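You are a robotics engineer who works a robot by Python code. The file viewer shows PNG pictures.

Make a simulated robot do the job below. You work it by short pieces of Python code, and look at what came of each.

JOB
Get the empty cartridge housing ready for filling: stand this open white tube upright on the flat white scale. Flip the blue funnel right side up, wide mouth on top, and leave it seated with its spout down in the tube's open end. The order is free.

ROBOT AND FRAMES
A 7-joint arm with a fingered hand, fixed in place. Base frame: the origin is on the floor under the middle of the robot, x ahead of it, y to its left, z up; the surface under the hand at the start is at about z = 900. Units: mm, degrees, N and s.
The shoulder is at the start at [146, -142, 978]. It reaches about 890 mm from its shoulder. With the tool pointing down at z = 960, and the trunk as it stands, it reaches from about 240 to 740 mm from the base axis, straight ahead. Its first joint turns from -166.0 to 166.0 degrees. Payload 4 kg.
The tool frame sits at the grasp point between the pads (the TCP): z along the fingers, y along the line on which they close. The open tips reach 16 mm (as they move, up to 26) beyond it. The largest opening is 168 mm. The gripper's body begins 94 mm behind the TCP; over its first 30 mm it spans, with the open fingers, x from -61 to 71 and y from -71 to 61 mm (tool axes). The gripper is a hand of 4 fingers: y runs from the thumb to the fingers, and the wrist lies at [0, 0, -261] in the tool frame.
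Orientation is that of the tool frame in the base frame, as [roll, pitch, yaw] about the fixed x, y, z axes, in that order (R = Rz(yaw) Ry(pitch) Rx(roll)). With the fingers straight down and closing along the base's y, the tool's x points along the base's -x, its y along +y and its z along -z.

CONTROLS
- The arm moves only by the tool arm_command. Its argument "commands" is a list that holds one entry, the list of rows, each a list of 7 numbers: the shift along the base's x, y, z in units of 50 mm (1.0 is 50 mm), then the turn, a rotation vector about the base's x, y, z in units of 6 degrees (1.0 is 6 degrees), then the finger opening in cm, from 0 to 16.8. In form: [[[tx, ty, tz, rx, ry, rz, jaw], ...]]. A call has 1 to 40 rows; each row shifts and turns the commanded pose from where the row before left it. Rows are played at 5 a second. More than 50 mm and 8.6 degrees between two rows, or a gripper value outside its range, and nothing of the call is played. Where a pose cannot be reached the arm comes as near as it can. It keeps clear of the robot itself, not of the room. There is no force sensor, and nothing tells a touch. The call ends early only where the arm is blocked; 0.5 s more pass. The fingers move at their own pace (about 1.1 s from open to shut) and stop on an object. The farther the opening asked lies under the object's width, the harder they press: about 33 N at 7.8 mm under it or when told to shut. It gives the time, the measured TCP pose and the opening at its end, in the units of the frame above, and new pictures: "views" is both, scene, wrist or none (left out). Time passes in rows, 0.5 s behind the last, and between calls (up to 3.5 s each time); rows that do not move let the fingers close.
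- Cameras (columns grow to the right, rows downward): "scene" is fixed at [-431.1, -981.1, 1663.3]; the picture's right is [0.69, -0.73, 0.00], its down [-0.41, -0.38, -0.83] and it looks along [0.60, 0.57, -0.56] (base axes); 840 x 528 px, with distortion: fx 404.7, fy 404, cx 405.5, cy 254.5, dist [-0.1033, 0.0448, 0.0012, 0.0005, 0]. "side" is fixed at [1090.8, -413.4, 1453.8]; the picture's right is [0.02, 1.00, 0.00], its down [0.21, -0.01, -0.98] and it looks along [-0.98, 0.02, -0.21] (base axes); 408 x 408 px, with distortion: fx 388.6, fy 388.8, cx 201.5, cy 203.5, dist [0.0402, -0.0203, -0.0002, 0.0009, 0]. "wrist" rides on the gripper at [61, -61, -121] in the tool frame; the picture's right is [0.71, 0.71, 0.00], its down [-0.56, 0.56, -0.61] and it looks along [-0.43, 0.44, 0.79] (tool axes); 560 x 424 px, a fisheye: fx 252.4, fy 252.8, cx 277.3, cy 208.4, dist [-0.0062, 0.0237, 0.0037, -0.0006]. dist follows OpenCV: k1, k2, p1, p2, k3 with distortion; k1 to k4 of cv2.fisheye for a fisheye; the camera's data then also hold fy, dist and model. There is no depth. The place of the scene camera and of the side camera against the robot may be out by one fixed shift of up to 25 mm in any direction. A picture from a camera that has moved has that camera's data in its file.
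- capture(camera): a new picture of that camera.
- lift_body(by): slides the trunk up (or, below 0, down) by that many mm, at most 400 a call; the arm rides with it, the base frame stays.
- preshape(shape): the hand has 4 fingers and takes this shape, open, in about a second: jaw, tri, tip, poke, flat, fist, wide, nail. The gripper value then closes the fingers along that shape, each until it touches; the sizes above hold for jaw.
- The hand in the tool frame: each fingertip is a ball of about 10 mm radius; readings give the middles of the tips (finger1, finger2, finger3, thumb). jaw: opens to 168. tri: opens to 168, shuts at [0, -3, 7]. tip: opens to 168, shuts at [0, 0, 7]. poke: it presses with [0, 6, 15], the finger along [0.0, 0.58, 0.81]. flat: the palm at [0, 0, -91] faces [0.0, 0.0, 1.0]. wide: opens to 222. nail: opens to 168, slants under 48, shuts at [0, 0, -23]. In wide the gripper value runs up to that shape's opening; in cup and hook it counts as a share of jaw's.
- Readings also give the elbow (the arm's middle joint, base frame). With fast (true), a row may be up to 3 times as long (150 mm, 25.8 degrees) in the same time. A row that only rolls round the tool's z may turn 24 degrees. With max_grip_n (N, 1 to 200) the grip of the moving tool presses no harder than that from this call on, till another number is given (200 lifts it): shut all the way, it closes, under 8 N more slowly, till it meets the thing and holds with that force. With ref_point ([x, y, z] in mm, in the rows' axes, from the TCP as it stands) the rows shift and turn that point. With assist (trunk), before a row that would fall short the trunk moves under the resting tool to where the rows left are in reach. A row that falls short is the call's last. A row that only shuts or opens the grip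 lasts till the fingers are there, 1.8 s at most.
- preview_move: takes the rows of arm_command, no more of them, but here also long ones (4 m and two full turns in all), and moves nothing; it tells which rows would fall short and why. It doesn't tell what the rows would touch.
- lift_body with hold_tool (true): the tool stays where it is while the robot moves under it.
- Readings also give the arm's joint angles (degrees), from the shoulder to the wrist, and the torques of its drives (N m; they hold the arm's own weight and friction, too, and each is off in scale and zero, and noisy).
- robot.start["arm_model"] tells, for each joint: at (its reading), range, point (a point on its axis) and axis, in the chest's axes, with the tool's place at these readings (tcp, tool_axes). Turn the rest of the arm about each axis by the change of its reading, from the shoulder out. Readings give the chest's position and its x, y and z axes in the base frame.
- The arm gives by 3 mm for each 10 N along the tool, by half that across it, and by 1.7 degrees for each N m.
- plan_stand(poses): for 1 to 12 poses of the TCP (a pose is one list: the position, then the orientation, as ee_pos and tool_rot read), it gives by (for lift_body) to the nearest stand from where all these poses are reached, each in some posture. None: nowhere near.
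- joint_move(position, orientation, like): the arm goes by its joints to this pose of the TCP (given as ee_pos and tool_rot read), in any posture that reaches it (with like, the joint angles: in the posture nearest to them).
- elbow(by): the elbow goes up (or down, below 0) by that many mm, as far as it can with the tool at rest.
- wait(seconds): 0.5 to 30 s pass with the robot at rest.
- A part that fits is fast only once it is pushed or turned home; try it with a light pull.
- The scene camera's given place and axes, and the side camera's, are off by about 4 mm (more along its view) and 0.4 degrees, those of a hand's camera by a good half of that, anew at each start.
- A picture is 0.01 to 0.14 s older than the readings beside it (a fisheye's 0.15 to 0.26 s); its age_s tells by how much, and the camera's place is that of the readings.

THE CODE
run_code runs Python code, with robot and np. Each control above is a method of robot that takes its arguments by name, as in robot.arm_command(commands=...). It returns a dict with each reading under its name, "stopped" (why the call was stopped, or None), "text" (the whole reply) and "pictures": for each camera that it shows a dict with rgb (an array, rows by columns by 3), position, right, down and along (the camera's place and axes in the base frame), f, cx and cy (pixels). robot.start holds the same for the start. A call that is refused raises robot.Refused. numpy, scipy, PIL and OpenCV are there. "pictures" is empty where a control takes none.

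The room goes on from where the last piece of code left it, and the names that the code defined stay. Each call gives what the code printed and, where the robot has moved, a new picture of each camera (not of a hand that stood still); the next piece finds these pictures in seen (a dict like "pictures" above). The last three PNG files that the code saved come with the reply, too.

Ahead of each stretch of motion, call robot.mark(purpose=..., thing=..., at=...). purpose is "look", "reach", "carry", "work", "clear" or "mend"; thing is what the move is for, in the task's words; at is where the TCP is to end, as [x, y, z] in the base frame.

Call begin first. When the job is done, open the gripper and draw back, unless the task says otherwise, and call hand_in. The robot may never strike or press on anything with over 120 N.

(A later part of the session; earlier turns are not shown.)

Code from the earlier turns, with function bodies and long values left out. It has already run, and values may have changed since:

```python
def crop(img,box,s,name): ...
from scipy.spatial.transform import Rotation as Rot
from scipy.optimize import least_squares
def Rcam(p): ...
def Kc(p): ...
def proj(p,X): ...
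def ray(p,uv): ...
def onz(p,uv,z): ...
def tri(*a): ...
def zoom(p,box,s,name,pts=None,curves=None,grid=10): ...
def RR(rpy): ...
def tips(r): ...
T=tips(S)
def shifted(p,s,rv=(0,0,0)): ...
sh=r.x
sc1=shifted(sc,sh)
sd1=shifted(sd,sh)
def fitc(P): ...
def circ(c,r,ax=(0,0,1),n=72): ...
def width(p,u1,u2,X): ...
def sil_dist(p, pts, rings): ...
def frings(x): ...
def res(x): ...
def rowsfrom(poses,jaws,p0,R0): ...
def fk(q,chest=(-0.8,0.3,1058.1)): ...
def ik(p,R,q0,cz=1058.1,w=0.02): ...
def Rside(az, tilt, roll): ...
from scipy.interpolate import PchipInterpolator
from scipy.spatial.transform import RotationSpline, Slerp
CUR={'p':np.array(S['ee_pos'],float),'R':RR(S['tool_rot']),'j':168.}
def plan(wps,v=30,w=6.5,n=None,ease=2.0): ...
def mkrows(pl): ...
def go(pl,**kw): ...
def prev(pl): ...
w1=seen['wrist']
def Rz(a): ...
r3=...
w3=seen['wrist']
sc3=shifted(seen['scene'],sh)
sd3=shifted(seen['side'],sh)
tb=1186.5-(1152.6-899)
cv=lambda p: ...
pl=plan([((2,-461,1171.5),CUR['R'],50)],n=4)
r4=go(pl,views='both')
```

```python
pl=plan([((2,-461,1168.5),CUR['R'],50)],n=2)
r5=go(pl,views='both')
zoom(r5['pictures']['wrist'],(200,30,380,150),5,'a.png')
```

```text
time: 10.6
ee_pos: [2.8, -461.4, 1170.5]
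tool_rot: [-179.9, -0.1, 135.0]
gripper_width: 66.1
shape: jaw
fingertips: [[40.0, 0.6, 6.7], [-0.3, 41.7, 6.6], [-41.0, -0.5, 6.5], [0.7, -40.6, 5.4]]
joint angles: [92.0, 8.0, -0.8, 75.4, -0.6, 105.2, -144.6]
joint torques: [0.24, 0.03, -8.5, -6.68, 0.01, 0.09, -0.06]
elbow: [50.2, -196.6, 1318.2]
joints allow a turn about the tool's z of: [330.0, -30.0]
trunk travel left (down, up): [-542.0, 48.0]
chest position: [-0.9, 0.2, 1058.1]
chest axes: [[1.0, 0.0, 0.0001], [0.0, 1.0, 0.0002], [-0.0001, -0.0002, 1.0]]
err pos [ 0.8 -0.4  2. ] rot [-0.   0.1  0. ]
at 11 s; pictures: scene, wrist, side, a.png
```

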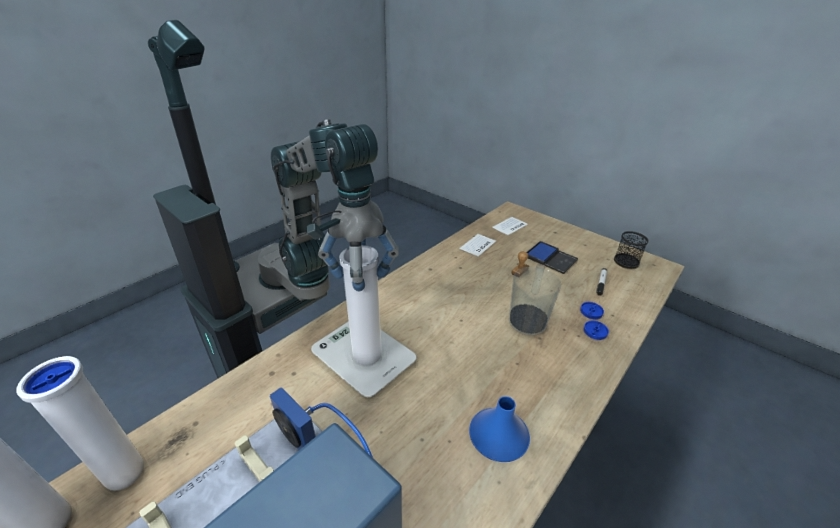

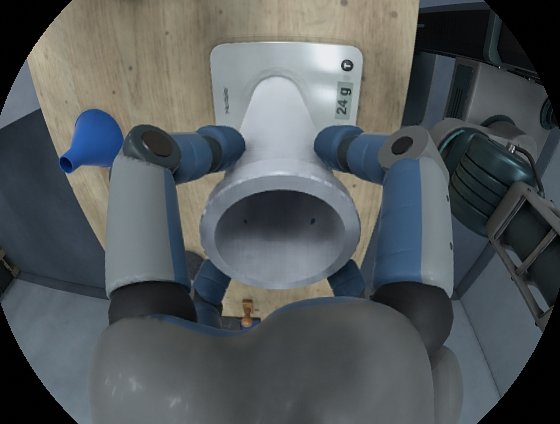

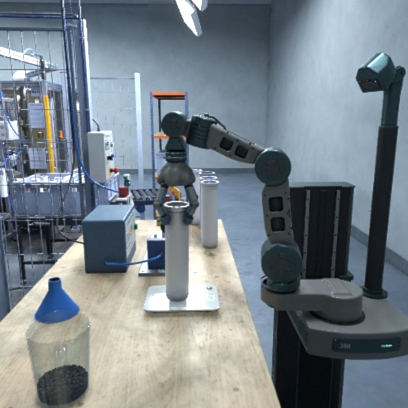

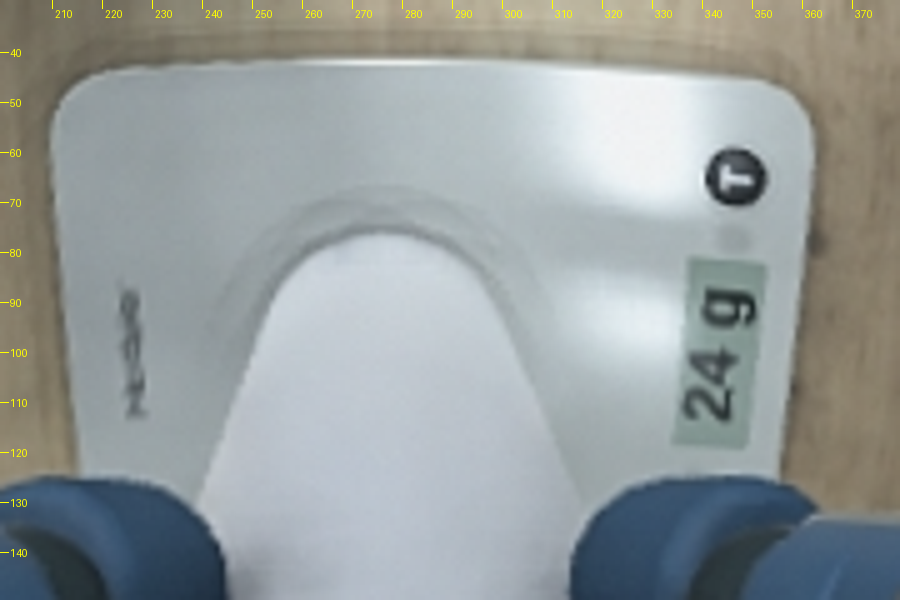

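```python
TUBE=np.array([2.5,-461.5]);TZ=899.;RIM=1206.5;FUN=np.array([53.5,-807.])
def handsph(j):
    r=(j+17.5)/2; kn=76.;L=[]
    for d in([1,0],[0,1],[-1,0],[0,-1]):
        d=np.array(d,float);a=np.r_[45*d,-88];b=np.r_[kn*d,-36];c=np.r_[r*d,7]
        for t in np.linspace(0,1,5): L+= [np.r_[a+(b-a)*t,12],np.r_[b+(c-b)*t,11.5]]
    L+=[[0,0,-118,60],[0,0,-165,42],[0,0,-205,42],[61,-61,-121,22],[40,-40,-140,15]]
    return np.array(L)
def cyl(P,c,r,z0,z1):
    dr=np.linalg.norm(P[:,:2]-c,axis=1)-r;dz=np.maximum(z0-P[:,2],P[:,2]-z1)
    return np.where((dr>0)&(dz>0),np.hypot(dr,dz),np.maximum(dr,dz))
def check(pl,q,extra=None):
    q=np.array(q,float)
    for i,((p,R),j) in enumerate(zip(*pl)):
        q,e=ik(p,R,q);P=fk(q)[2];H=handsph(j)
        X=H[:,:3]@R.T+p;rad=H[:,3]
        A=np.array([P[5],P[4]]+[P[3]+(P[4]-P[3])*t for t in(0,.33,.66)]+[P[2]+(P[3]-P[2])*t for t in(0,.33,.66)]);ar=np.array([62,58,68,48,48,70,50,50])
        f=lambda c,r,z0,z1:(round((cyl(X,c,r,z0,z1)-rad).min()),round((cyl(A,c,r,z0,z1)-ar).min()))
        s=''
        if extra is not None:
            E=extra@R.T+p; s=f'held: tube {cyl(E,TUBE,39,917,RIM).min():.0f} table {E[:,2].min()-TZ:.0f} jug {cyl(E,np.array([387,-686]),65,899,1050).min():.0f}'
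        print(i,p.round(),q.round(),round(e,1),'tube',f(TUBE,39,917,RIM),'jug',f(np.array([387,-686]),65,899,1050),'table',round((X[:,2]-rad).min()-TZ),s)
AZ=-118;TH=6
Rg=Rside(AZ,TH,90);fw=np.array([np.cos(np.radians(AZ)),np.sin(np.radians(AZ)),0])
def grasp_tcp(F,hc,j=168,back=2):
    r=(j+17.5)/2;T=np.array([[r,0,7],[0,r,7],[-r,0,7],[0,-r,7]])@Rg.T
    lo=np.argsort(T[:,2])[:2];m=T[lo].mean(0)
    return np.r_[F,TZ+hc]+back*fw-m,lo
G,lo=grasp_tcp(FUN,14.5);print(G,lo)
PRE=G-60*fw+[0,0,40]
Rn=CUR['R']
sl=Slerp([0,1],Rot.from_matrix([Rn,Rg]));Ri=lambda t:sl(t).as_matrix()
save=dict(CUR);CUR['j']=168.
pl2=plan([((4,-461,1195),Rn,168),((30,-461,1212),Rn,168),((85,-463,1214),Ri(.02),168),((140,-495,1205),Ri(.14),168),((150,-590,1160),Ri(.45),168),((120,-690,1085),Ri(.8),168),(PRE,Rg,168)],v=32,w=7,ease=2.5)
check(pl2,r5['joint angles']);t=prev(pl2);CUR.update(save)
```

```text
[  52.6 -808.7  979.5] [1 0]
0 [   2. -461. 1176.] [  92.    8.   -0.   73.    0.  107. -145.] 0.0 tube (22, 154) jug (304, 481) table 259 
1 [   4. -461. 1194.] [  92.    7.    2.   67.    0.  111. -144.] 0.0 tube (30, 159) jug (310, 483) table 277 
2 [  28. -461. 1212.] [  93.    2.    3.   61.    0.  115. -140.] 0.6 tube (23, 166) jug (299, 485) table 294 
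3 [  58. -462. 1214.] [  89.    1.    3.   62.   -0.  115. -135.] 0.0 tube (15, 172) jug (278, 478) table 295 
4 [  89. -463. 1214.] [  86.    1.    2.   62.   -2.  113. -129.] 0.0 tube (17, 179) jug (256, 464) table 293 
5 [ 122. -477. 1211.] [  80.    3.    1.   65.   -9.  107. -118.] 0.0 tube (25, 188) jug (230, 446) table 283 
6 [ 140. -496. 1205.] [  75.   10.    1.   67.  -22.  102. -105.] 0.0 tube (31, 188) jug (211, 429) table 271 
7 [ 145. -517. 1197.] [ 66.  28.   5.  64. -54.  95. -81.] 0.1 tube (31, 179) jug (200, 413) table 254 
8 [ 148. -542. 1185.] [ 49.  53.  19.  45. -84.  93. -56.] 0.1 tube (36, 160) jug (189, 391) table 236 
9 [ 149. -567. 1173.] [ 28.  76.  37.  21. -84.  92. -57.] 0.0 tube (47, 139) jug (172, 364) table 216 
10 [ 150. -591. 1159.] [ 21.  82.  50.   2. -84.  94. -55.] 1.0 tube (59, 115) jug (145, 335) table 197 
11 [ 148. -614. 1145.] [ 30.  72.  50.   2. -84.  96. -51.] 24.0 tube (51, 100) jug (125, 319) table 177 
12 [ 142. -636. 1129.] [ 40.  59.  51.   2. -84.  99. -47.] 47.1 tube (49, 84) jug (114, 300) table 157 
13 [ 133. -658. 1112.] [111. -39.  55.   2. -84. 115. -22.] 60.0 tube (54, 5) jug (114, 279) table 137 
14 [ 124. -680. 1094.] [102. -27.  56.   2. -84. 115. -22.] 84.0 tube (61, 2) jug (121, 261) table 117 
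15 [ 115. -701. 1075.] [ 96. -18.  58.   2. -84. 115. -21.] 107.5 tube (69, 2) jug (127, 246) table 97 
16 [ 104. -721. 1056.] [ 94. -14.  59.   2. -84. 115. -19.] 130.9 tube (78, -1) jug (121, 235) table 78 
17 [  92. -740. 1036.] [ 93. -12.  61.   2. -84. 115. -17.] 154.2 tube (88, -7) jug (123, 227) table 59 
18 [  83. -752. 1024.] [ 93. -11.  62.   2. -84. 115. -16.] 169.2 tube (95, -11) jug (127, 222) table 47 
19 [  81. -756. 1019.] [ 93. -11.  62.   2. -84. 115. -15.] 174.0 tube (98, -12) jug (128, 220) table 43 
20 rows: would fall short: row 12, 13, 14, 15, 16, 17, 18, 19, 20 (row 12: joint 4, 5 at its end (1 is at the shoulder); short by 28.0 mm and 7.0 degrees; another posture of the arm reaches the last pose; with assist the robot looks for a place from which the rows are in reach)
fingertips at the last pose, as now bent (base frame): [[54.0, -745.0, 991.0], [105.0, -772.0, 991.0], [102.0, -777.0, 1048.0], [52.0, -749.0, 1048.0]]
at 11 s; pictures: scene, wrist, side
```

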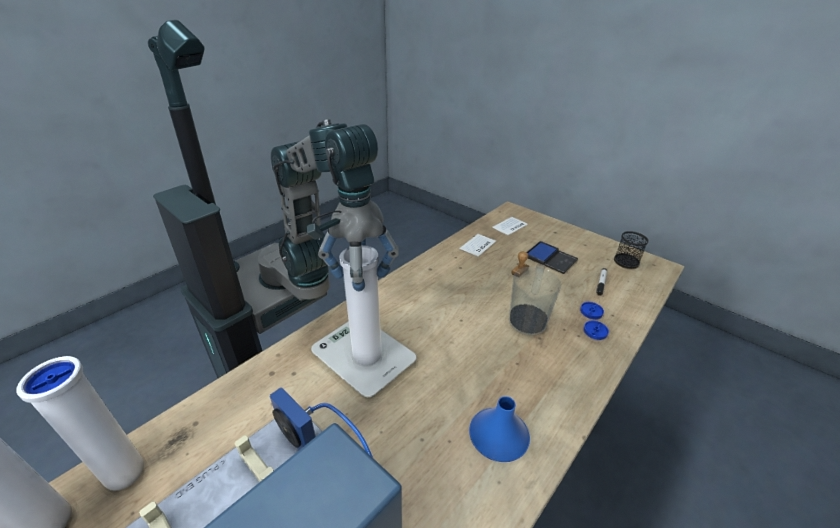

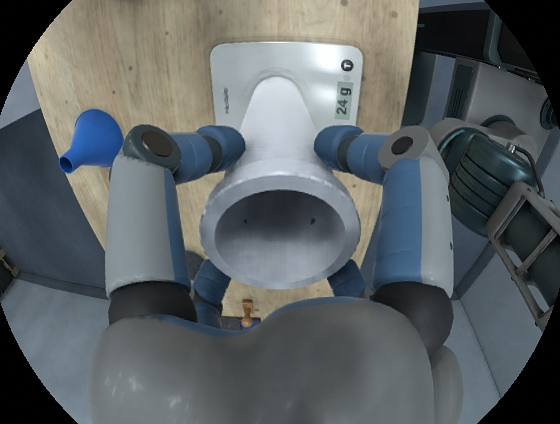

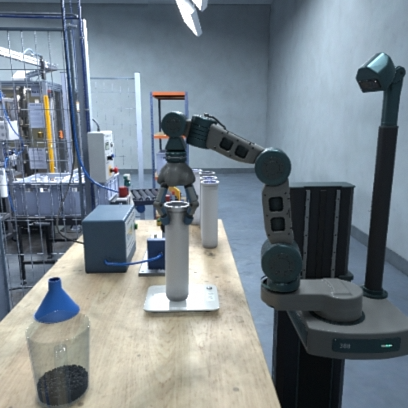

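```python
qA,_=ik(np.array([100,-465,1213.]),Rn,np.array([84,1,2,62,0,114,-130.]))
qC,_=ik(PRE,Rg,np.array([58,20,48,85,45,-28,-105.]));print(qA,qC)
qB=np.array([69,6,5,76,2,74,-124.]); qB2=np.array([61,13,18,88,22,20,-115.])
def qp(q): a,b,_,_=fk(q); return a,Rot.from_matrix(b).as_matrix(),168
qs=PchipInterpolator([0,1,2.2,3.4],np.array([qA,qB,qB2,qC]))(np.linspace(0,3.4,12))
save=dict(CUR);CUR['j']=168.
pl2=plan([((4,-461,1195),Rn,168),((30,-461,1211),Rn,168),((70,-463,1212),Rn,168)]+[qp(q) for q in qs[1:-1]]+[(PRE,Rg,168)],v=34,w=7,ease=2.5)
check(pl2,r5['joint angles']);t=prev(pl2);CUR.update(save)
```

```text
[  84.9    0.1    4.3   60.2    0.   115.  -130. ] [ 51.4  24.5  42.9  98.3  50.8 -30.7 -97.6]
0 [   2. -461. 1177.] [  92.    8.   -0.   73.    0.  107. -145.] 0.0 tube (22, 154) jug (304, 481) table 259 
1 [   4. -461. 1195.] [  92.    7.    2.   67.    0.  111. -144.] 0.0 tube (31, 160) jug (310, 483) table 278 
2 [  31. -461. 1211.] [  92.    3.    3.   61.    0.  115. -139.] 0.3 tube (21, 166) jug (296, 483) table 294 
3 [  64. -463. 1212.] [  89.    0.    4.   61.    0.  115. -135.] 0.8 tube (13, 170) jug (272, 473) table 294 
4 [  94. -470. 1209.] [  86.   -1.    3.   63.    0.  112. -132.] 0.0 tube (10, 174) jug (247, 457) table 288 
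5 [ 122. -487. 1199.] [  83.   -1.    3.   65.    0.  107. -129.] 0.0 tube (14, 174) jug (217, 435) table 275 
6 [ 148. -506. 1189.] [  81.   -1.    4.   66.   -0.  102. -126.] 0.0 tube (29, 173) jug (189, 413) table 261 
7 [ 173. -526. 1178.] [  79.   -1.    4.   69.   -1.   95. -124.] 0.0 tube (52, 174) jug (164, 393) table 246 
8 [ 196. -547. 1170.] [  73.    4.    4.   72.   -2.   88. -124.] 0.0 tube (78, 176) jug (145, 374) table 231 
9 [ 218. -571. 1163.] [  70.    6.    5.   74.    1.   79. -125.] 0.0 tube (96, 178) jug (132, 355) table 218 
10 [ 236. -599. 1158.] [  68.    6.    5.   77.    4.   70. -124.] 0.0 tube (109, 177) jug (118, 336) table 206 
11 [ 242. -630. 1153.] [  67.    6.    6.   79.    6.   61. -122.] 0.0 tube (118, 170) jug (85, 315) table 193 
12 [ 240. -661. 1144.] [  66.    7.    8.   82.    9.   51. -121.] 0.0 tube (126, 162) jug (57, 289) table 178 
13 [ 231. -690. 1133.] [  65.    8.   11.   83.   13.   42. -119.] 0.0 tube (133, 156) jug (37, 262) table 163 
14 [ 215. -715. 1122.] [  64.    9.   14.   86.   17.   33. -118.] 0.0 tube (137, 146) jug (30, 236) table 147 
15 [ 196. -737. 1110.] [  63.   10.   16.   87.   21.   24. -116.] 0.0 tube (139, 138) jug (42, 209) table 133 
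16 [ 175. -753. 1099.] [  63.   10.   20.   90.   25.   15. -114.] 0.0 tube (138, 133) jug (68, 182) table 118 
17 [ 154. -763. 1085.] [  61.   11.   23.   92.   30.    6. -111.] 0.0 tube (135, 131) jug (89, 156) table 103 
18 [ 130. -769. 1069.] [  60.   12.   27.   94.   36.   -4. -107.] 0.0 tube (129, 130) jug (105, 131) table 86 
19 [ 107. -767. 1052.] [  59.   14.   32.   97.   42.  -14. -103.] 0.0 tube (118, 124) jug (111, 115) table 70 
20 [  91. -763. 1034.] [ 58.  15.  37.  99.  48. -23. -99.] 0.0 tube (108, 117) jug (120, 110) table 55 
21 [  83. -758. 1023.] [ 57.  17.  41. 100.  52. -28. -96.] 0.0 tube (100, 111) jug (127, 115) table 46 
22 [  81. -756. 1019.] [ 57.  17.  42. 100.  54. -30. -95.] 0.0 tube (98, 109) jug (128, 117) table 43 
23 rows: every row is in reach
fingertips at the last pose, as now bent (base frame): [[54.0, -745.0, 991.0], [105.0, -772.0, 991.0], [102.0, -777.0, 1048.0], [52.0, -750.0, 1048.0]]
at 11 s; pictures: scene, wrist, side
```

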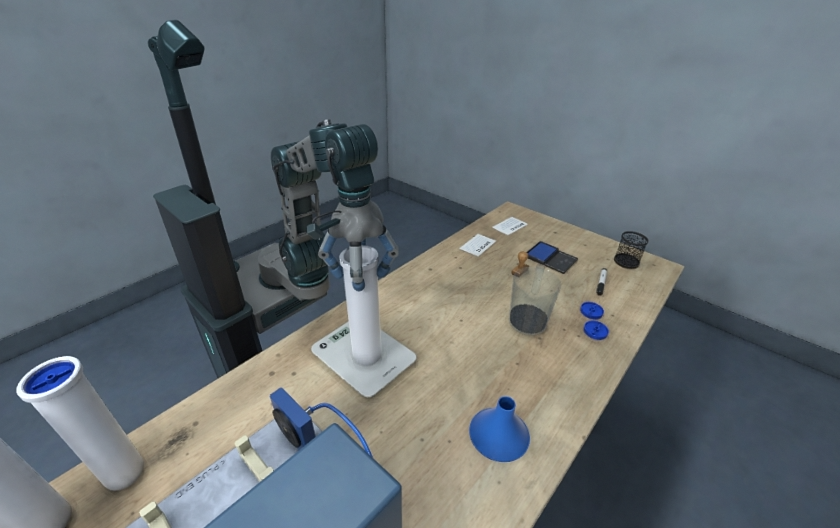

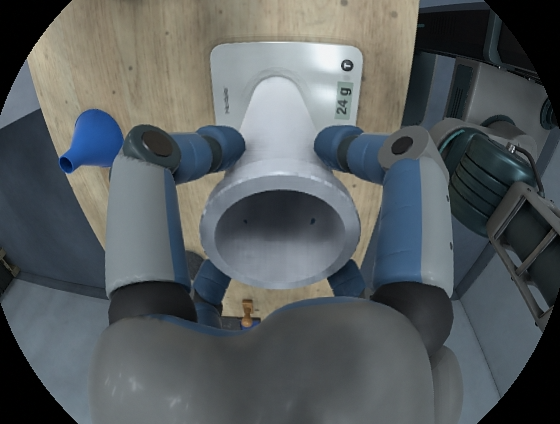

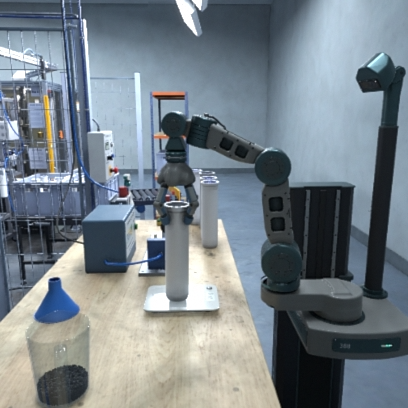

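```python
print('jug rim',tri((sc1,(537,284)),(sd1,(57,326))))
qA,_=ik(np.array([118,-465,1212.]),Rn,np.array([84,0,2,62,0,114,-130.]))
qB=np.array([74,6,4,71,3,76,-126.]); qB2=np.array([63,14,13,87,24,22,-114.])
qs=PchipInterpolator([0,1,2.2,3.5],np.array([qA,qB,qB2,qC]))(np.linspace(0,3.5,12))
save=dict(CUR);CUR['j']=168.
pl2=plan([((4,-461,1195),Rn,168),((30,-461,1211),Rn,168),((70,-461,1212),Rn,168),((105,-463,1212),Rn,168)]+[qp(q) for q in qs[1:-1]]+[(PRE,Rg,168)],v=32,w=7,ease=2.5)
check(pl2,r5['joint angles']);t=prev(pl2);CUR.update(save)
```

```text
jug rim (array([ 380.3, -690. , 1036.5]), [array([1.3, 0.3]), array([ 1.8, -0.3])])
0 [   2. -461. 1176.] [  92.    8.   -0.   73.    0.  107. -145.] 0.0 tube (22, 154) jug (304, 481) table 259 
1 [   4. -461. 1194.] [  92.    7.    2.   67.    0.  111. -144.] 0.0 tube (30, 159) jug (310, 483) table 277 
2 [  29. -461. 1211.] [  92.    3.    4.   61.    0.  115. -140.] 0.2 tube (22, 166) jug (298, 483) table 293 
3 [  60. -461. 1212.] [  90.    1.    3.   62.    0.  115. -135.] 0.6 tube (14, 170) jug (275, 475) table 294 
4 [  93. -462. 1212.] [  86.   -0.    4.   61.    0.  115. -131.] 0.9 tube (19, 174) jug (252, 459) table 294 
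5 [ 117. -472. 1210.] [  83.   -1.    3.   62.    0.  112. -128.] 0.0 tube (23, 180) jug (233, 449) table 289 
6 [ 134. -502. 1204.] [  82.   -1.    4.   63.   -0.  105. -127.] 0.0 tube (19, 177) jug (210, 433) table 276 
7 [ 147. -531. 1200.] [  81.    0.    4.   65.   -1.   97. -125.] 0.0 tube (30, 175) jug (196, 421) table 264 
8 [ 159. -560. 1198.] [  78.    3.    4.   67.   -2.   89. -124.] 0.0 tube (51, 174) jug (189, 408) table 255 
9 [ 171. -589. 1198.] [  74.    7.    4.   70.    1.   80. -125.] 0.0 tube (78, 174) jug (176, 394) table 247 
10 [ 181. -620. 1197.] [  72.    8.    4.   72.    4.   70. -125.] 0.0 tube (97, 171) jug (148, 376) table 239 
11 [ 184. -650. 1195.] [  70.    9.    5.   75.    7.   61. -124.] 0.0 tube (100, 164) jug (126, 355) table 230 
12 [ 180. -676. 1187.] [  69.   10.    7.   78.   11.   51. -122.] 0.0 tube (101, 154) jug (109, 331) table 216 
13 [ 172. -699. 1178.] [  67.   10.    8.   81.   15.   42. -120.] 0.0 tube (102, 143) jug (101, 305) table 202 
14 [ 158. -719. 1168.] [  66.   11.   10.   84.   19.   33. -117.] 0.0 tube (103, 130) jug (102, 280) table 189 
15 [ 143. -735. 1161.] [  64.   12.   12.   87.   23.   24. -115.] 0.0 tube (105, 119) jug (112, 254) table 178 
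16 [ 126. -748. 1149.] [  63.   13.   15.   89.   28.   15. -112.] 0.0 tube (108, 111) jug (128, 225) table 164 
17 [ 109. -758. 1131.] [  61.   14.   19.   92.   33.    4. -109.] 0.0 tube (110, 108) jug (141, 190) table 145 
18 [  94. -763. 1103.] [  60.   15.   25.   95.   39.   -7. -105.] 0.0 tube (109, 112) jug (141, 153) table 117 
19 [  84. -763. 1073.] [  59.   16.   31.   97.   44.  -16. -102.] 0.0 tube (106, 112) jug (132, 127) table 89 
20 [  81. -761. 1044.] [ 57.  17.  37.  99.  49. -24. -98.] 0.0 tube (103, 112) jug (128, 115) table 64 
21 [  81. -757. 1025.] [ 57.  17.  41. 100.  52. -29. -96.] 0.0 tube (99, 110) jug (128, 116) table 48 
22 [  81. -756. 1019.] [ 56.  18.  42. 100.  53. -30. -95.] 0.0 tube (98, 109) jug (128, 117) table 43 
23 rows: every row is in reach
fingertips at the last pose, as now bent (base frame): [[55.0, -745.0, 991.0], [105.0, -772.0, 991.0], [102.0, -777.0, 1048.0], [52.0, -750.0, 1048.0]]
at 11 s; pictures: scene, wrist, side
```

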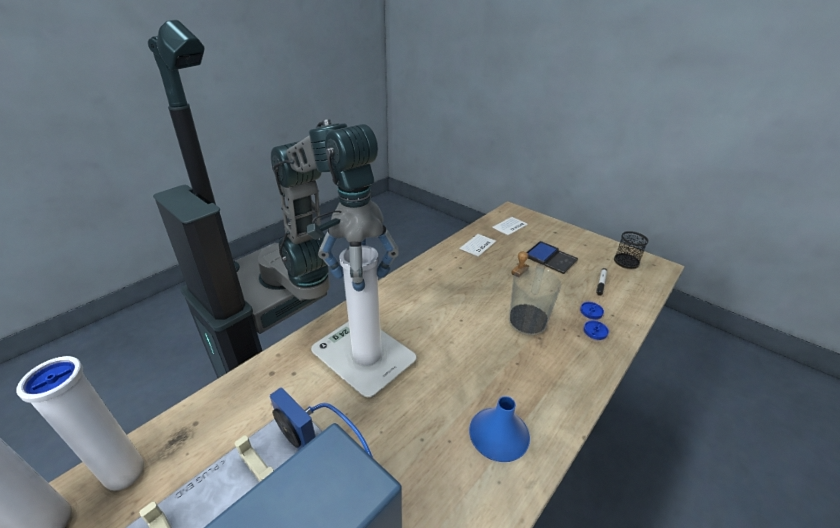

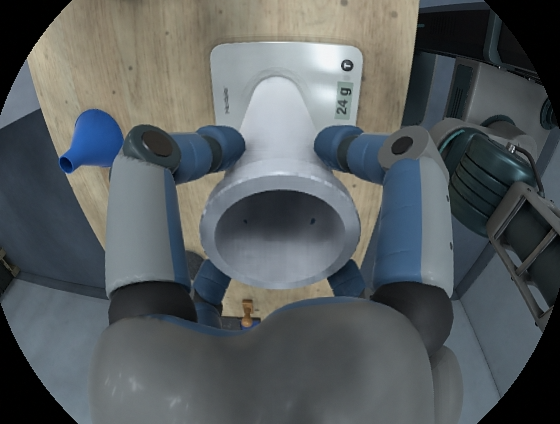

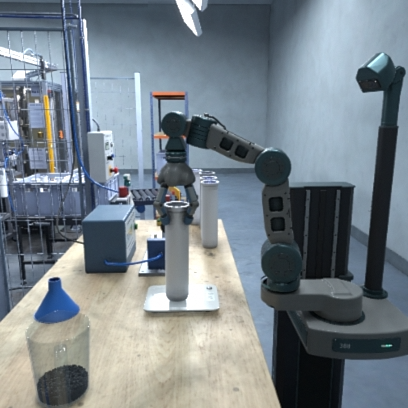

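```python
robot.mark(purpose='clear',thing='open white tube',at=[105,-463,1212])
r6=go(([(CUR['p'],CUR['R'])],[168.]),views='both')
```

```text
time: 11.9
ee_pos: [2.8, -461.3, 1170.7]
tool_rot: [-179.9, -0.1, 135.0]
gripper_width: 167.2
shape: jaw
fingertips: [[92.6, 0.4, 6.8], [0.0, 91.9, 6.5], [-92.8, 0.7, 6.7], [-0.5, -91.7, 6.7]]
joint angles: [92.0, 8.0, -0.7, 75.3, -0.6, 105.3, -144.6]
joint torques: [0.02, -0.22, -8.51, -6.25, -0.04, 0.08, 0.01]
elbow: [50.2, -196.6, 1318.2]
joints allow a turn about the tool's z of: [330.0, -30.0]
trunk travel left (down, up): [-542.0, 48.0]
chest position: [-0.9, 0.3, 1058.1]
chest axes: [[1.0, 0.0, 0.0001], [0.0, 1.0, 0.0001], [-0.0001, -0.0001, 1.0]]
err pos [ 0.8 -0.3  2.2] rot [-0.   0.1  0. ]
at 12 s; pictures: scene, wrist, side
```

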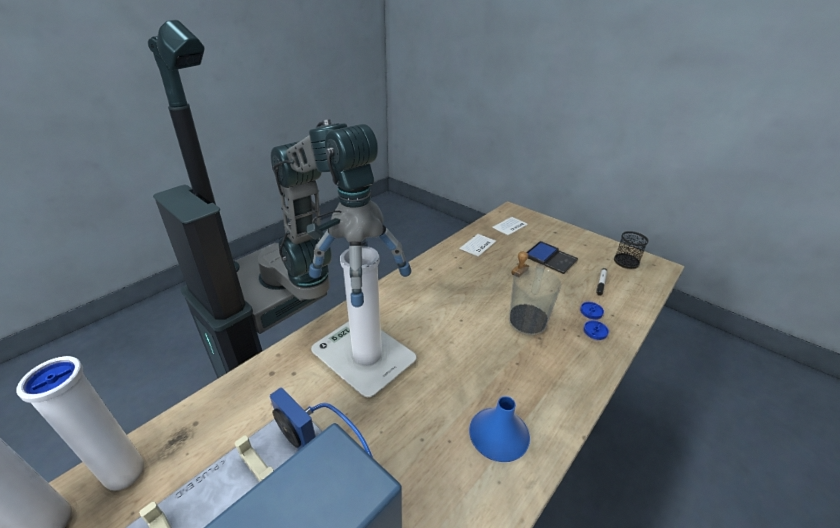

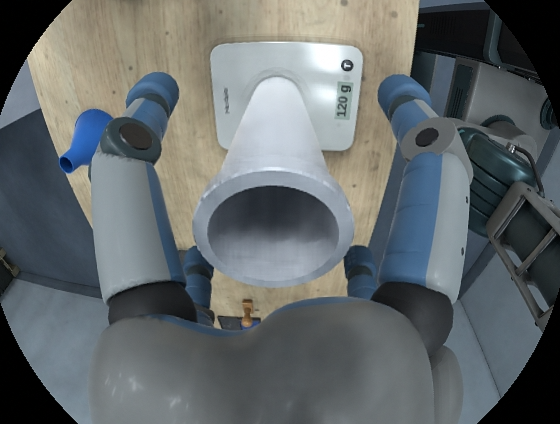

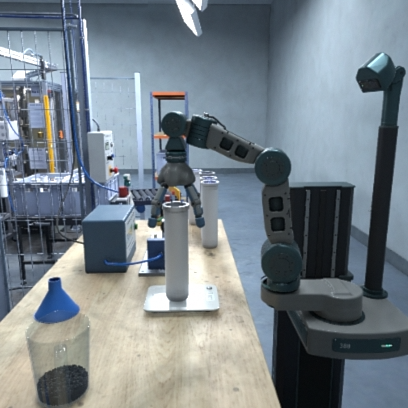

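```python
w6=seen['wrist'];sc6=seen['scene'];sd6=seen['side']
def rimfit(w,z,c0,r0,sign=None,half=3.0,angs=None):
    from scipy.ndimage import map_coordinates,gaussian_filter
    g=gaussian_filter(w['rgb'].astype(float).mean(2),.7);pts=[]
    for a in (angs if angs is not None else np.arange(0,360,10)):
        rr=np.linspace(r0-half,r0+half,41);X=np.c_[c0[0]+rr*np.cos(np.radians(a)),c0[1]+rr*np.sin(np.radians(a)),np.full(41,z)]
        uv=proj(w,X);v=np.gradient(map_coordinates(g,[uv[:,1],uv[:,0]],order=1));v=np.abs(v) if sign is None else v*sign
        k=v.argmax()
        if v[k]>.6 and 0<k<40: pts.append(X[k])
    pts=np.array(pts)
    r=least_squares(lambda x:np.linalg.norm(pts[:,:2]-x[:2],axis=1)-x[2],[*c0,r0],loss='cauchy',f_scale=.3)
    return r.x,len(pts),np.std(r.fun)
for z in(1206.5,1208): print(z,rimfit(w6,z,(1,-462.5),30.5,1))
for z in(1188,1189.5): print(z,rimfit(w1,z,(386.3,-315),30.5,1))
zoom(w6,(160,60,400,310),3,'a.png',curves=[proj(w6,circ((1,-462.5,1206.5),31))],grid=20)
robot.mark(purpose='reach',thing='blue funnel',at=[float(v) for v in G.round(1)])
r7=go(pl2,views='both')
```

```text
1206.5 (array([   0.8, -461.9,   31.7]), 23, np.float64(0.12821903557757514))
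1208 (array([  -0.6, -461.8,   31.2]), 22, np.float64(0.12640829271672674))
1188 (array([ 387.2, -314.6,   31.9]), 24, np.float64(0.7744284151093457))
1189.5 (array([ 386. , -315.7,   31.3]), 23, np.float64(0.33077180499676767))
time: 13.3
ee_pos: [72.5, -460.4, 1212.4]
tool_rot: [-179.9, -0.1, 135.0]
gripper_width: 166.9
shape: jaw
fingertips: [[92.6, 0.4, 6.8], [0.4, 93.4, 6.3], [-94.2, 0.4, 5.4], [-0.5, -92.7, 7.0]]
joint angles: [87.7, 1.0, 3.2, 61.3, -0.6, 115.4, -133.3]
joint torques: [0.4, -0.67, -9.1, -5.24, -0.03, 0.08, 0.0]
elbow: [68.4, -215.4, 1316.3]
out of reach, approached as far as the arm can: row 5 (row 5: joint 6 at its end (1 is at the shoulder); short by 23.0 mm and 0.0 degrees)
joints allow a turn about the tool's z of: [310.0, -40.0]
trunk travel left (down, up): [-542.0, 48.0]
chest position: [-1.1, 0.4, 1057.7]
chest axes: [[1.0, 0.0, 0.0003], [0.0, 1.0, 0.0], [-0.0003, 0.0, 1.0]]
err pos [ -8.3 295.3 192.9] rot [ 82.2 -20.4  22.7]
at 13 s; pictures: scene, wrist, side, a.png
```

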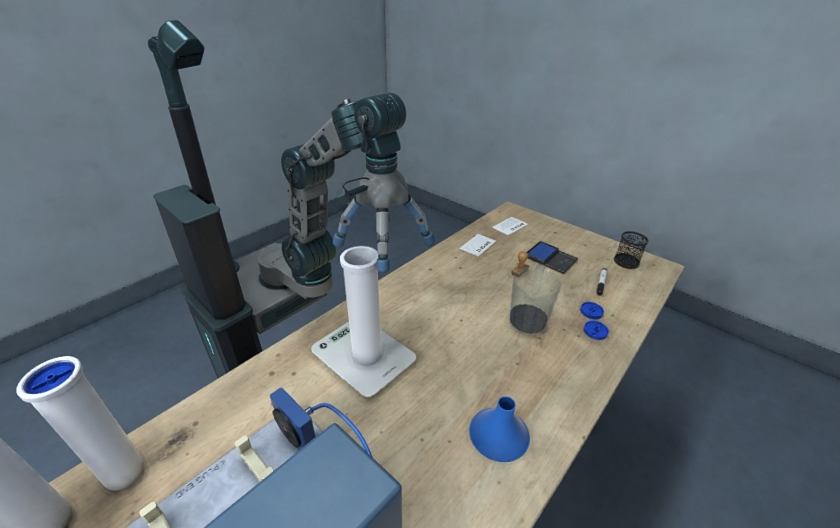

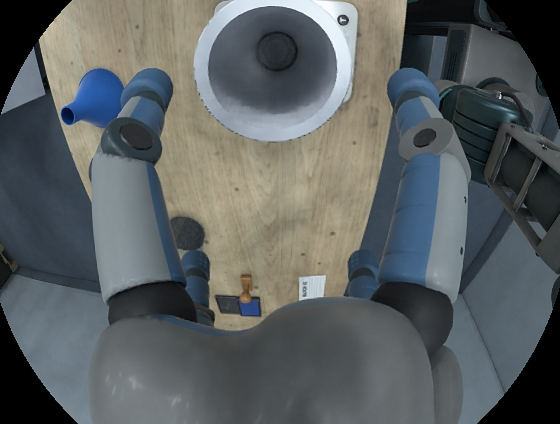

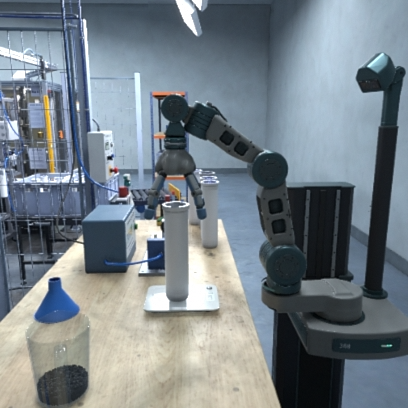

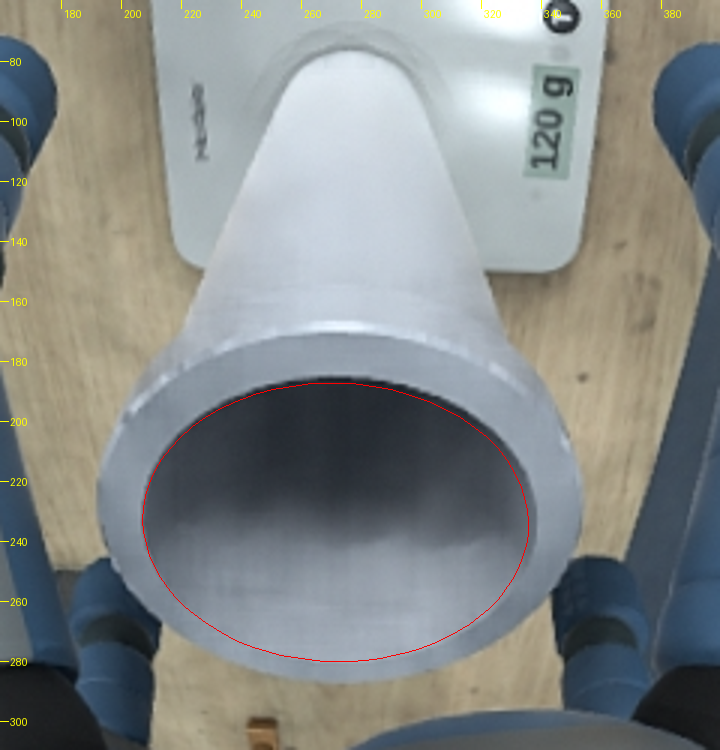

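```python
w7=seen['wrist']
for z in(1205,1206.5,1208,1209.5): print(z,rimfit(w6,z,(0,-462),31,1),rimfit(w7,z,(0,-462),31,1))
print(robot.preview_move(commands=[[[0,0,0,0,0,0,16.8]]])['text'])
print(tips(r7))
CUR['p']=np.array([72.5,-460.4,1212.4]);CUR['R']=Rn;CUR['j']=168.
qA,_=ik(np.array([122,-466,1203.]),Rn,np.array([84,0,2,62,0,112,-130.]))
qB=np.array([74,5,4,72,2,76,-126.])
qs=PchipInterpolator([0,1,2.2,3.5],np.array([qA,qB,qB2,qC]))(np.linspace(0,3.5,12))
pl2=plan([((100,-461,1206),Rn,168)]+[qp(q) for q in qs[:-1]]+[(PRE,Rg,168)],v=32,w=7,ease=2.5)
TUBE=np.array([0.,-462])
check(pl2,r7['joint angles']);t=prev(pl2)
```

```text
1205 (array([   2.3, -461.9,   32.3]), 23, np.float64(0.1138785898400046)) (array([  -0.9, -462.3,   32. ]), 33, np.float64(0.4725292481332897))
1206.5 (array([   0.7, -461.8,   31.7]), 23, np.float64(0.15816307428235787)) (array([  -1.1, -462.3,   31.7]), 33, np.float64(0.4551521991314685))
1208 (array([  -0.8, -461.8,   31.1]), 23, np.float64(0.11955357832243854)) (array([  -1.2, -462.2,   31.3]), 32, np.float64(0.09569501500993605))
1209.5 (array([  -2.4, -461.7,   30.5]), 22, np.float64(0.10933493570793465)) (array([  -1.4, -462.2,   30.9]), 33, np.float64(0.10694852062903677))
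every row is in reach
fingertips at the last pose, as now bent (base frame): [[5.0, -395.0, 1204.0], [137.0, -395.0, 1204.0], [137.0, -527.0, 1205.0], [5.0, -526.0, 1204.0]]
[[   7.3 -394.6 1205.8]
 [ 138.2 -394.1 1205.9]
 [ 139.4 -526.7 1206.8]
 [   7.3 -526.3 1205.6]]
0 [  79. -460. 1211.] [  87.    1.    3.   62.    0.  115. -133.] 0.0 tube (14, 173) jug (261, 465) table 293 
1 [  97. -461. 1207.] [  85.    0.    3.   63.    0.  114. -130.] 0.0 tube (20, 175) jug (247, 453) table 289 
2 [ 124. -467. 1202.] [  82.   -0.    4.   63.    0.  113. -127.] 0.0 tube (33, 178) jug (224, 437) table 284 
3 [ 137. -495. 1197.] [  81.   -1.    4.   65.   -0.  105. -126.] 0.0 tube (27, 177) jug (205, 426) table 271 
4 [ 150. -523. 1193.] [  80.   -0.    4.   66.   -0.   98. -125.] 0.0 tube (34, 175) jug (189, 414) table 260 
5 [ 164. -551. 1190.] [  78.    2.    4.   68.   -1.   90. -124.] 0.0 tube (52, 174) jug (179, 402) table 250 
6 [ 177. -578. 1191.] [  75.    5.    4.   70.    0.   82. -125.] 0.0 tube (77, 176) jug (175, 390) table 243 
7 [ 188. -607. 1191.] [  73.    6.    4.   73.    3.   73. -126.] 0.0 tube (97, 174) jug (151, 375) table 236 
8 [ 195. -636. 1191.] [  72.    7.    5.   75.    5.   64. -125.] 0.0 tube (104, 168) jug (127, 357) table 229 
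9 [ 192. -663. 1186.] [  70.    8.    6.   77.    9.   56. -123.] 0.0 tube (105, 161) jug (109, 337) table 219 
10 [ 185. -686. 1179.] [  69.    8.    7.   80.   13.   47. -121.] 0.0 tube (106, 153) jug (98, 315) table 207 
11 [ 172. -707. 1172.] [  67.    9.    9.   83.   17.   39. -119.] 0.0 tube (105, 140) jug (95, 293) table 195 
12 [ 157. -724. 1165.] [  66.   10.   11.   85.   21.   31. -117.] 0.0 tube (105, 129) jug (102, 271) table 185 
13 [ 139. -738. 1158.] [  65.   11.   13.   87.   25.   22. -114.] 0.0 tube (106, 119) jug (115, 248) table 175 
14 [ 122. -750. 1148.] [  64.   12.   16.   90.   29.   13. -111.] 0.0 tube (108, 112) jug (133, 220) table 162 
15 [ 105. -759. 1129.] [  62.   13.   20.   92.   34.    3. -108.] 0.0 tube (109, 109) jug (144, 186) table 142 
16 [  91. -763. 1101.] [  61.   14.   25.   95.   40.   -8. -104.] 0.0 tube (108, 113) jug (141, 151) table 115 
17 [  82. -763. 1072.] [  60.   14.   31.   98.   45.  -17. -101.] 0.0 tube (106, 114) jug (133, 126) table 88 
18 [  81. -761. 1043.] [ 58.  15.  37.  99.  50. -24. -98.] 0.0 tube (103, 114) jug (128, 115) table 63 
19 [  81. -757. 1025.] [ 57.  16.  41. 100.  53. -29. -96.] 0.0 tube (99, 112) jug (128, 116) table 48 
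20 [  81. -756. 1019.] [ 57.  16.  42. 100.  54. -30. -95.] 0.0 tube (98, 112) jug (128, 117) table 43 
21 rows: every row is in reach
fingertips at the last pose, as now bent (base frame): [[21.0, -725.0, 952.0], [137.0, -787.0, 952.0], [132.0, -798.0, 1083.0], [15.0, -737.0, 1083.0]]
at 13 s; pictures: scene, wrist, side
```

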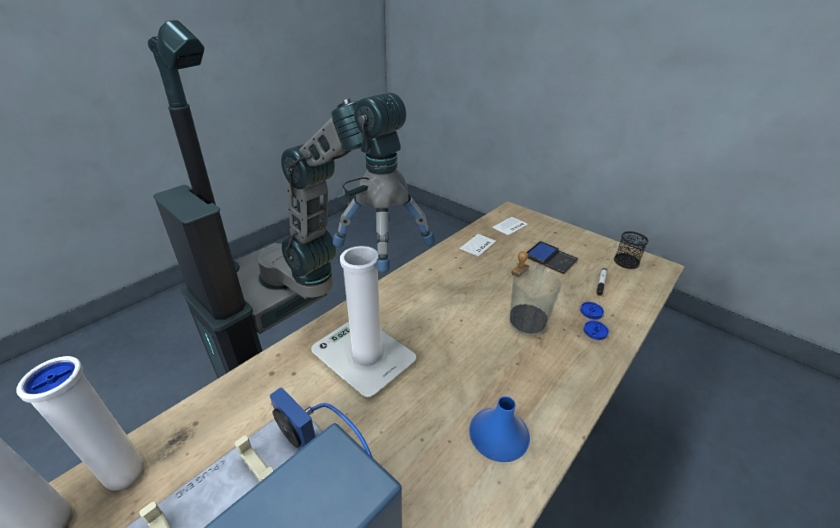

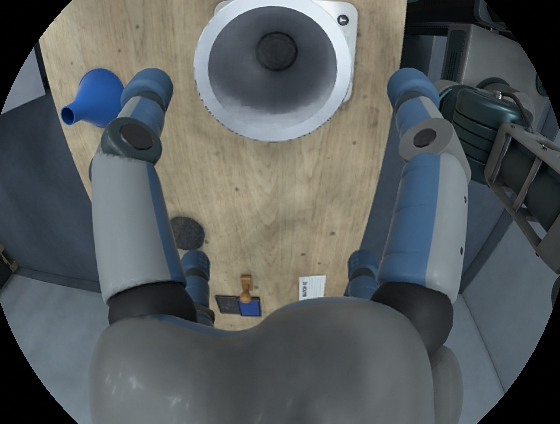

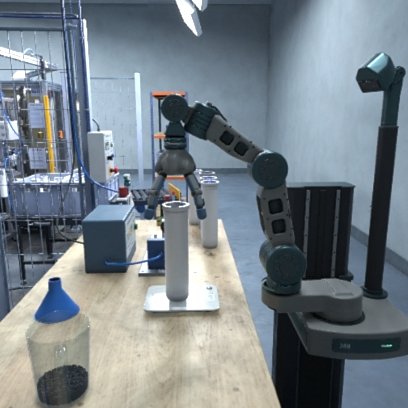

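```python
TUBE=np.array([-1.,-462]);RIM=1208.2;TZ=900.
CUR['p']=np.array([70.9,-460.7,1211.0])
pl2=plan([((98,-461,1202),Rn,168),((124,-468,1198),Rn,168)]+[qp(q) for q in qs[1:-1]]+[(PRE,Rg,168)],v=32,w=7,ease=2.5)
t=prev(pl2)
if 'every row is in reach' in t:
    robot.mark(purpose='reach',thing='blue funnel',at=[float(v) for v in G.round(1)])
    r8=go(pl2,views='both')
```

```text
21 rows: every row is in reach
fingertips at the last pose, as now bent (base frame): [[22.0, -725.0, 953.0], [139.0, -786.0, 953.0], [133.0, -798.0, 1085.0], [16.0, -736.0, 1084.0]]
time: 17.9
ee_pos: [79.4, -754.6, 1019.2]
tool_rot: [-98.3, 44.8, 146.3]
gripper_width: 166.9
shape: jaw
fingertips: [[92.6, 0.4, 6.8], [0.4, 93.4, 6.3], [-94.2, 0.4, 5.4], [-0.5, -92.7, 7.0]]
joint angles: [51.6, 24.6, 42.6, 99.4, 50.8, -31.5, -96.9]
joint torques: [-0.5, 0.29, -16.58, -6.13, 1.43, -1.04, 0.0]
elbow: [212.5, -327.1, 1225.9]
joints allow a turn about the tool's z of: [290.0, -80.0]
trunk travel left (down, up): [-542.0, 48.0]
chest position: [-0.8, 0.2, 1058.4]
chest axes: [[1.0, 0.0, 0.0], [0.0, 1.0, 0.0002], [0.0, -0.0002, 1.0]]
err pos [-1.4  1.1 -0.3] rot [-0.2 -0.   0.2]
at 18 s; pictures: scene, wrist, side
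```

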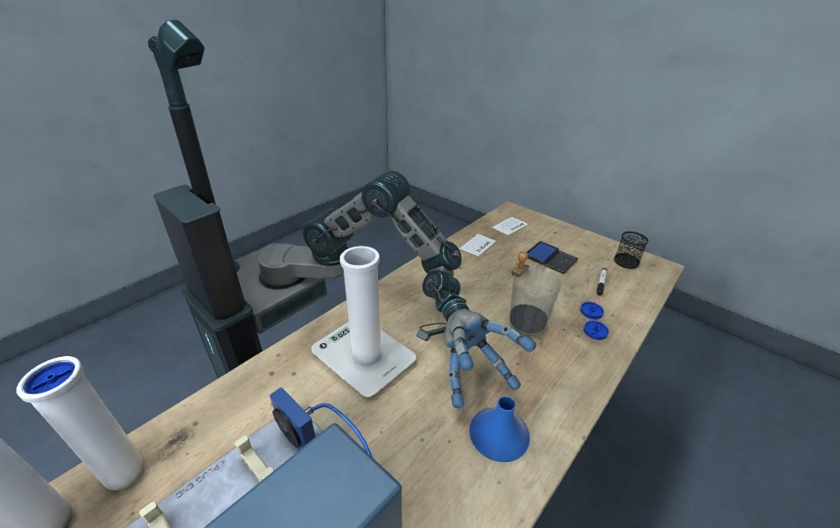

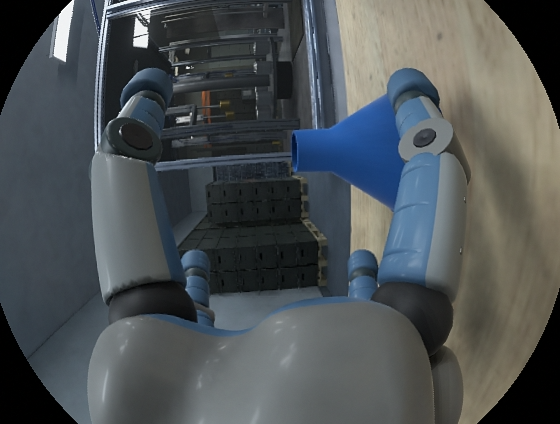

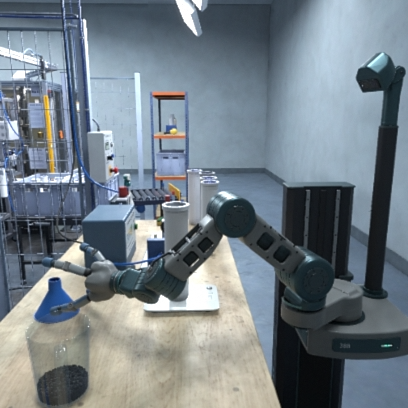

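```python
w8=seen['wrist'];sc8=seen['scene'];sd8=seen['side']
def frings(x):
    cx,cy,z0,R,rn,hc,H,rt=x[:8]
    return [circ((cx,cy,z0),R),circ((cx,cy,z0+hc),rn),circ((cx,cy,z0+H),rt)]
X0=[53.5,-807,900,61.5,17.5,73,101,16.3]
zoom(w8,(280,70,440,230),6,'a.png',curves=[proj(w8,c) for c in frings(X0)])
zoom(w7,(50,55,140,140),10,'b.png',curves=[proj(w7,c) for c in frings(X0)])
s8=shifted(sc8,sh)
zoom(s8,(435,305,550,470),6,'c.png',pts=proj(s8,tips(r8)))
print(tips(r8))
```

```text
[[  21.8 -724.2  953. ]
 [ 137.9 -784.9  952.7]
 [ 132.8 -796.5 1084.7]
 [  15.2 -736.2 1083.9]]
at 18 s; pictures: a.png, b.png, c.png
```

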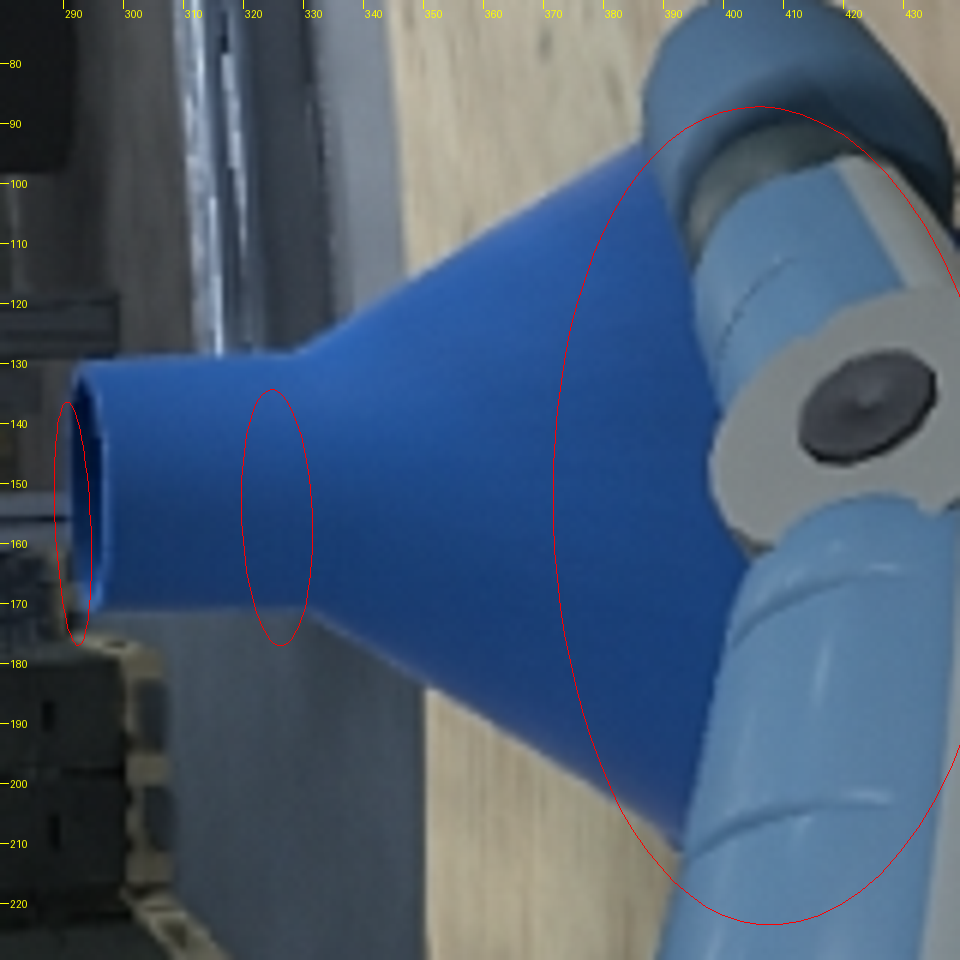

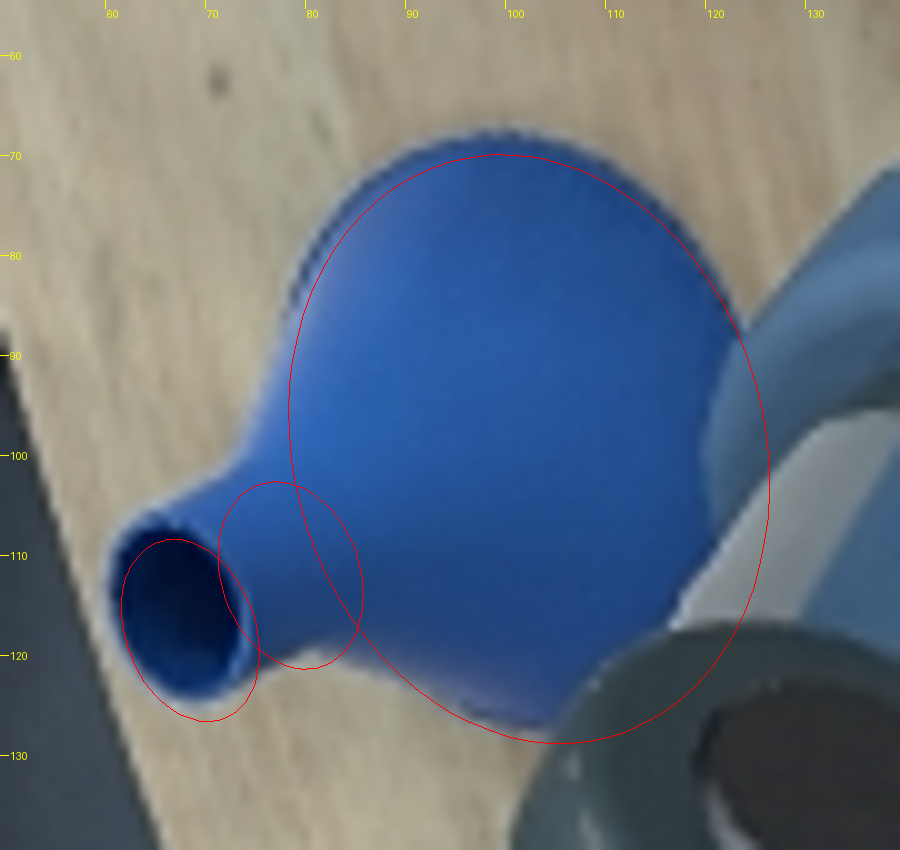

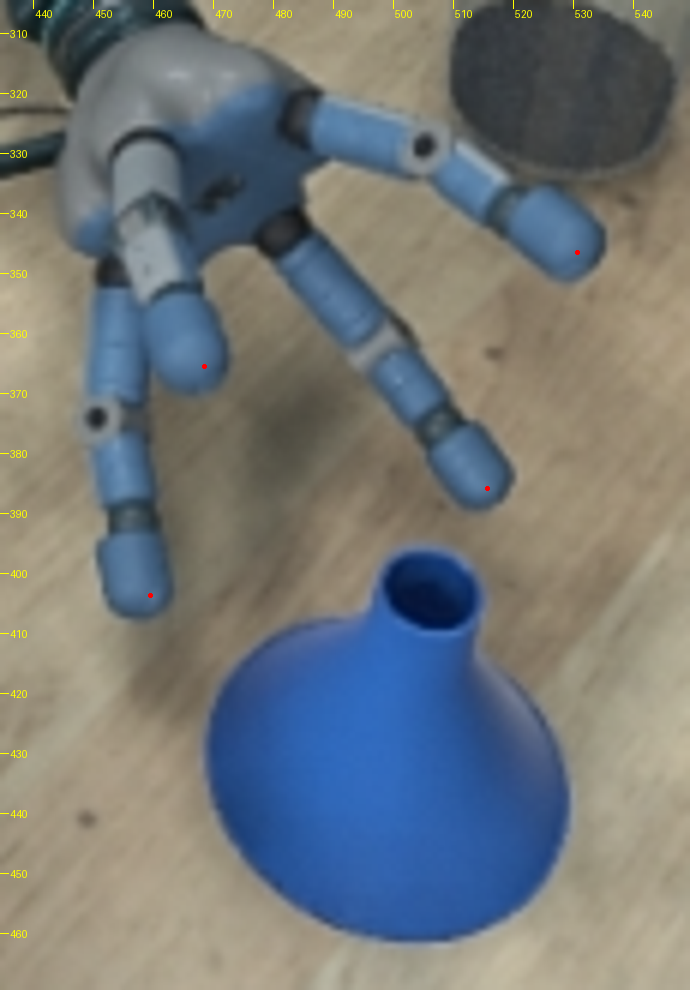

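```python
f_w8=np.array([(294,129.8),(305,129.2),(320,128.4),(338,121.8),(350,114.3),(365,105.5),(378,97.7),(385,93.8),(297,171.3),(308,171),(322,170.6),(340,177.5),(351,184.2),(365,192.8),(380,202),(391,208.5),(291.2,140),(291.3,150),(292,162)])
f_w7=np.array([(100,67.3),(92,68.6),(85,73.3),(79.5,81),(76,93),(70,102.8),(62.5,106.5),(60,112),(62.5,120.5),(69,124.7),(77,121),(89,122),(102,127),(110,70),(118,77.5),(122.5,85)])
# fingertip ball centres seen by the scene camera
T3=tips(r3);T8=tips(r8)
o_sc=[(T[0],(411,212.5)),(T[1],(408.8,193)),(T[3],(455,212)),(T8[0],(457.4,401.8)),(T8[1],(514,383.5)),(T8[2],(529,344.7)),(T8[3],(466,363.3)),
      ((386.3,-315.2,1190),(428,185.3))]
o_sd=[(T[0],(269,302)),(T[1],(333.3,325.5)),(T[2],(294,359.3)),(T[3],(227,326.8)),((386.3,-315.2,1190),(243.7,255.3))]
zoom(sc8,(330,238,390,275),12,'a.png');zoom(sd8,(30,190,200,330),6,'b.png',pts=proj(sd1,T8));zoom(sd8,(158,194,196,214),20,'c.png')
```

```text
at 18 s; pictures: a.png, b.png, c.png
```

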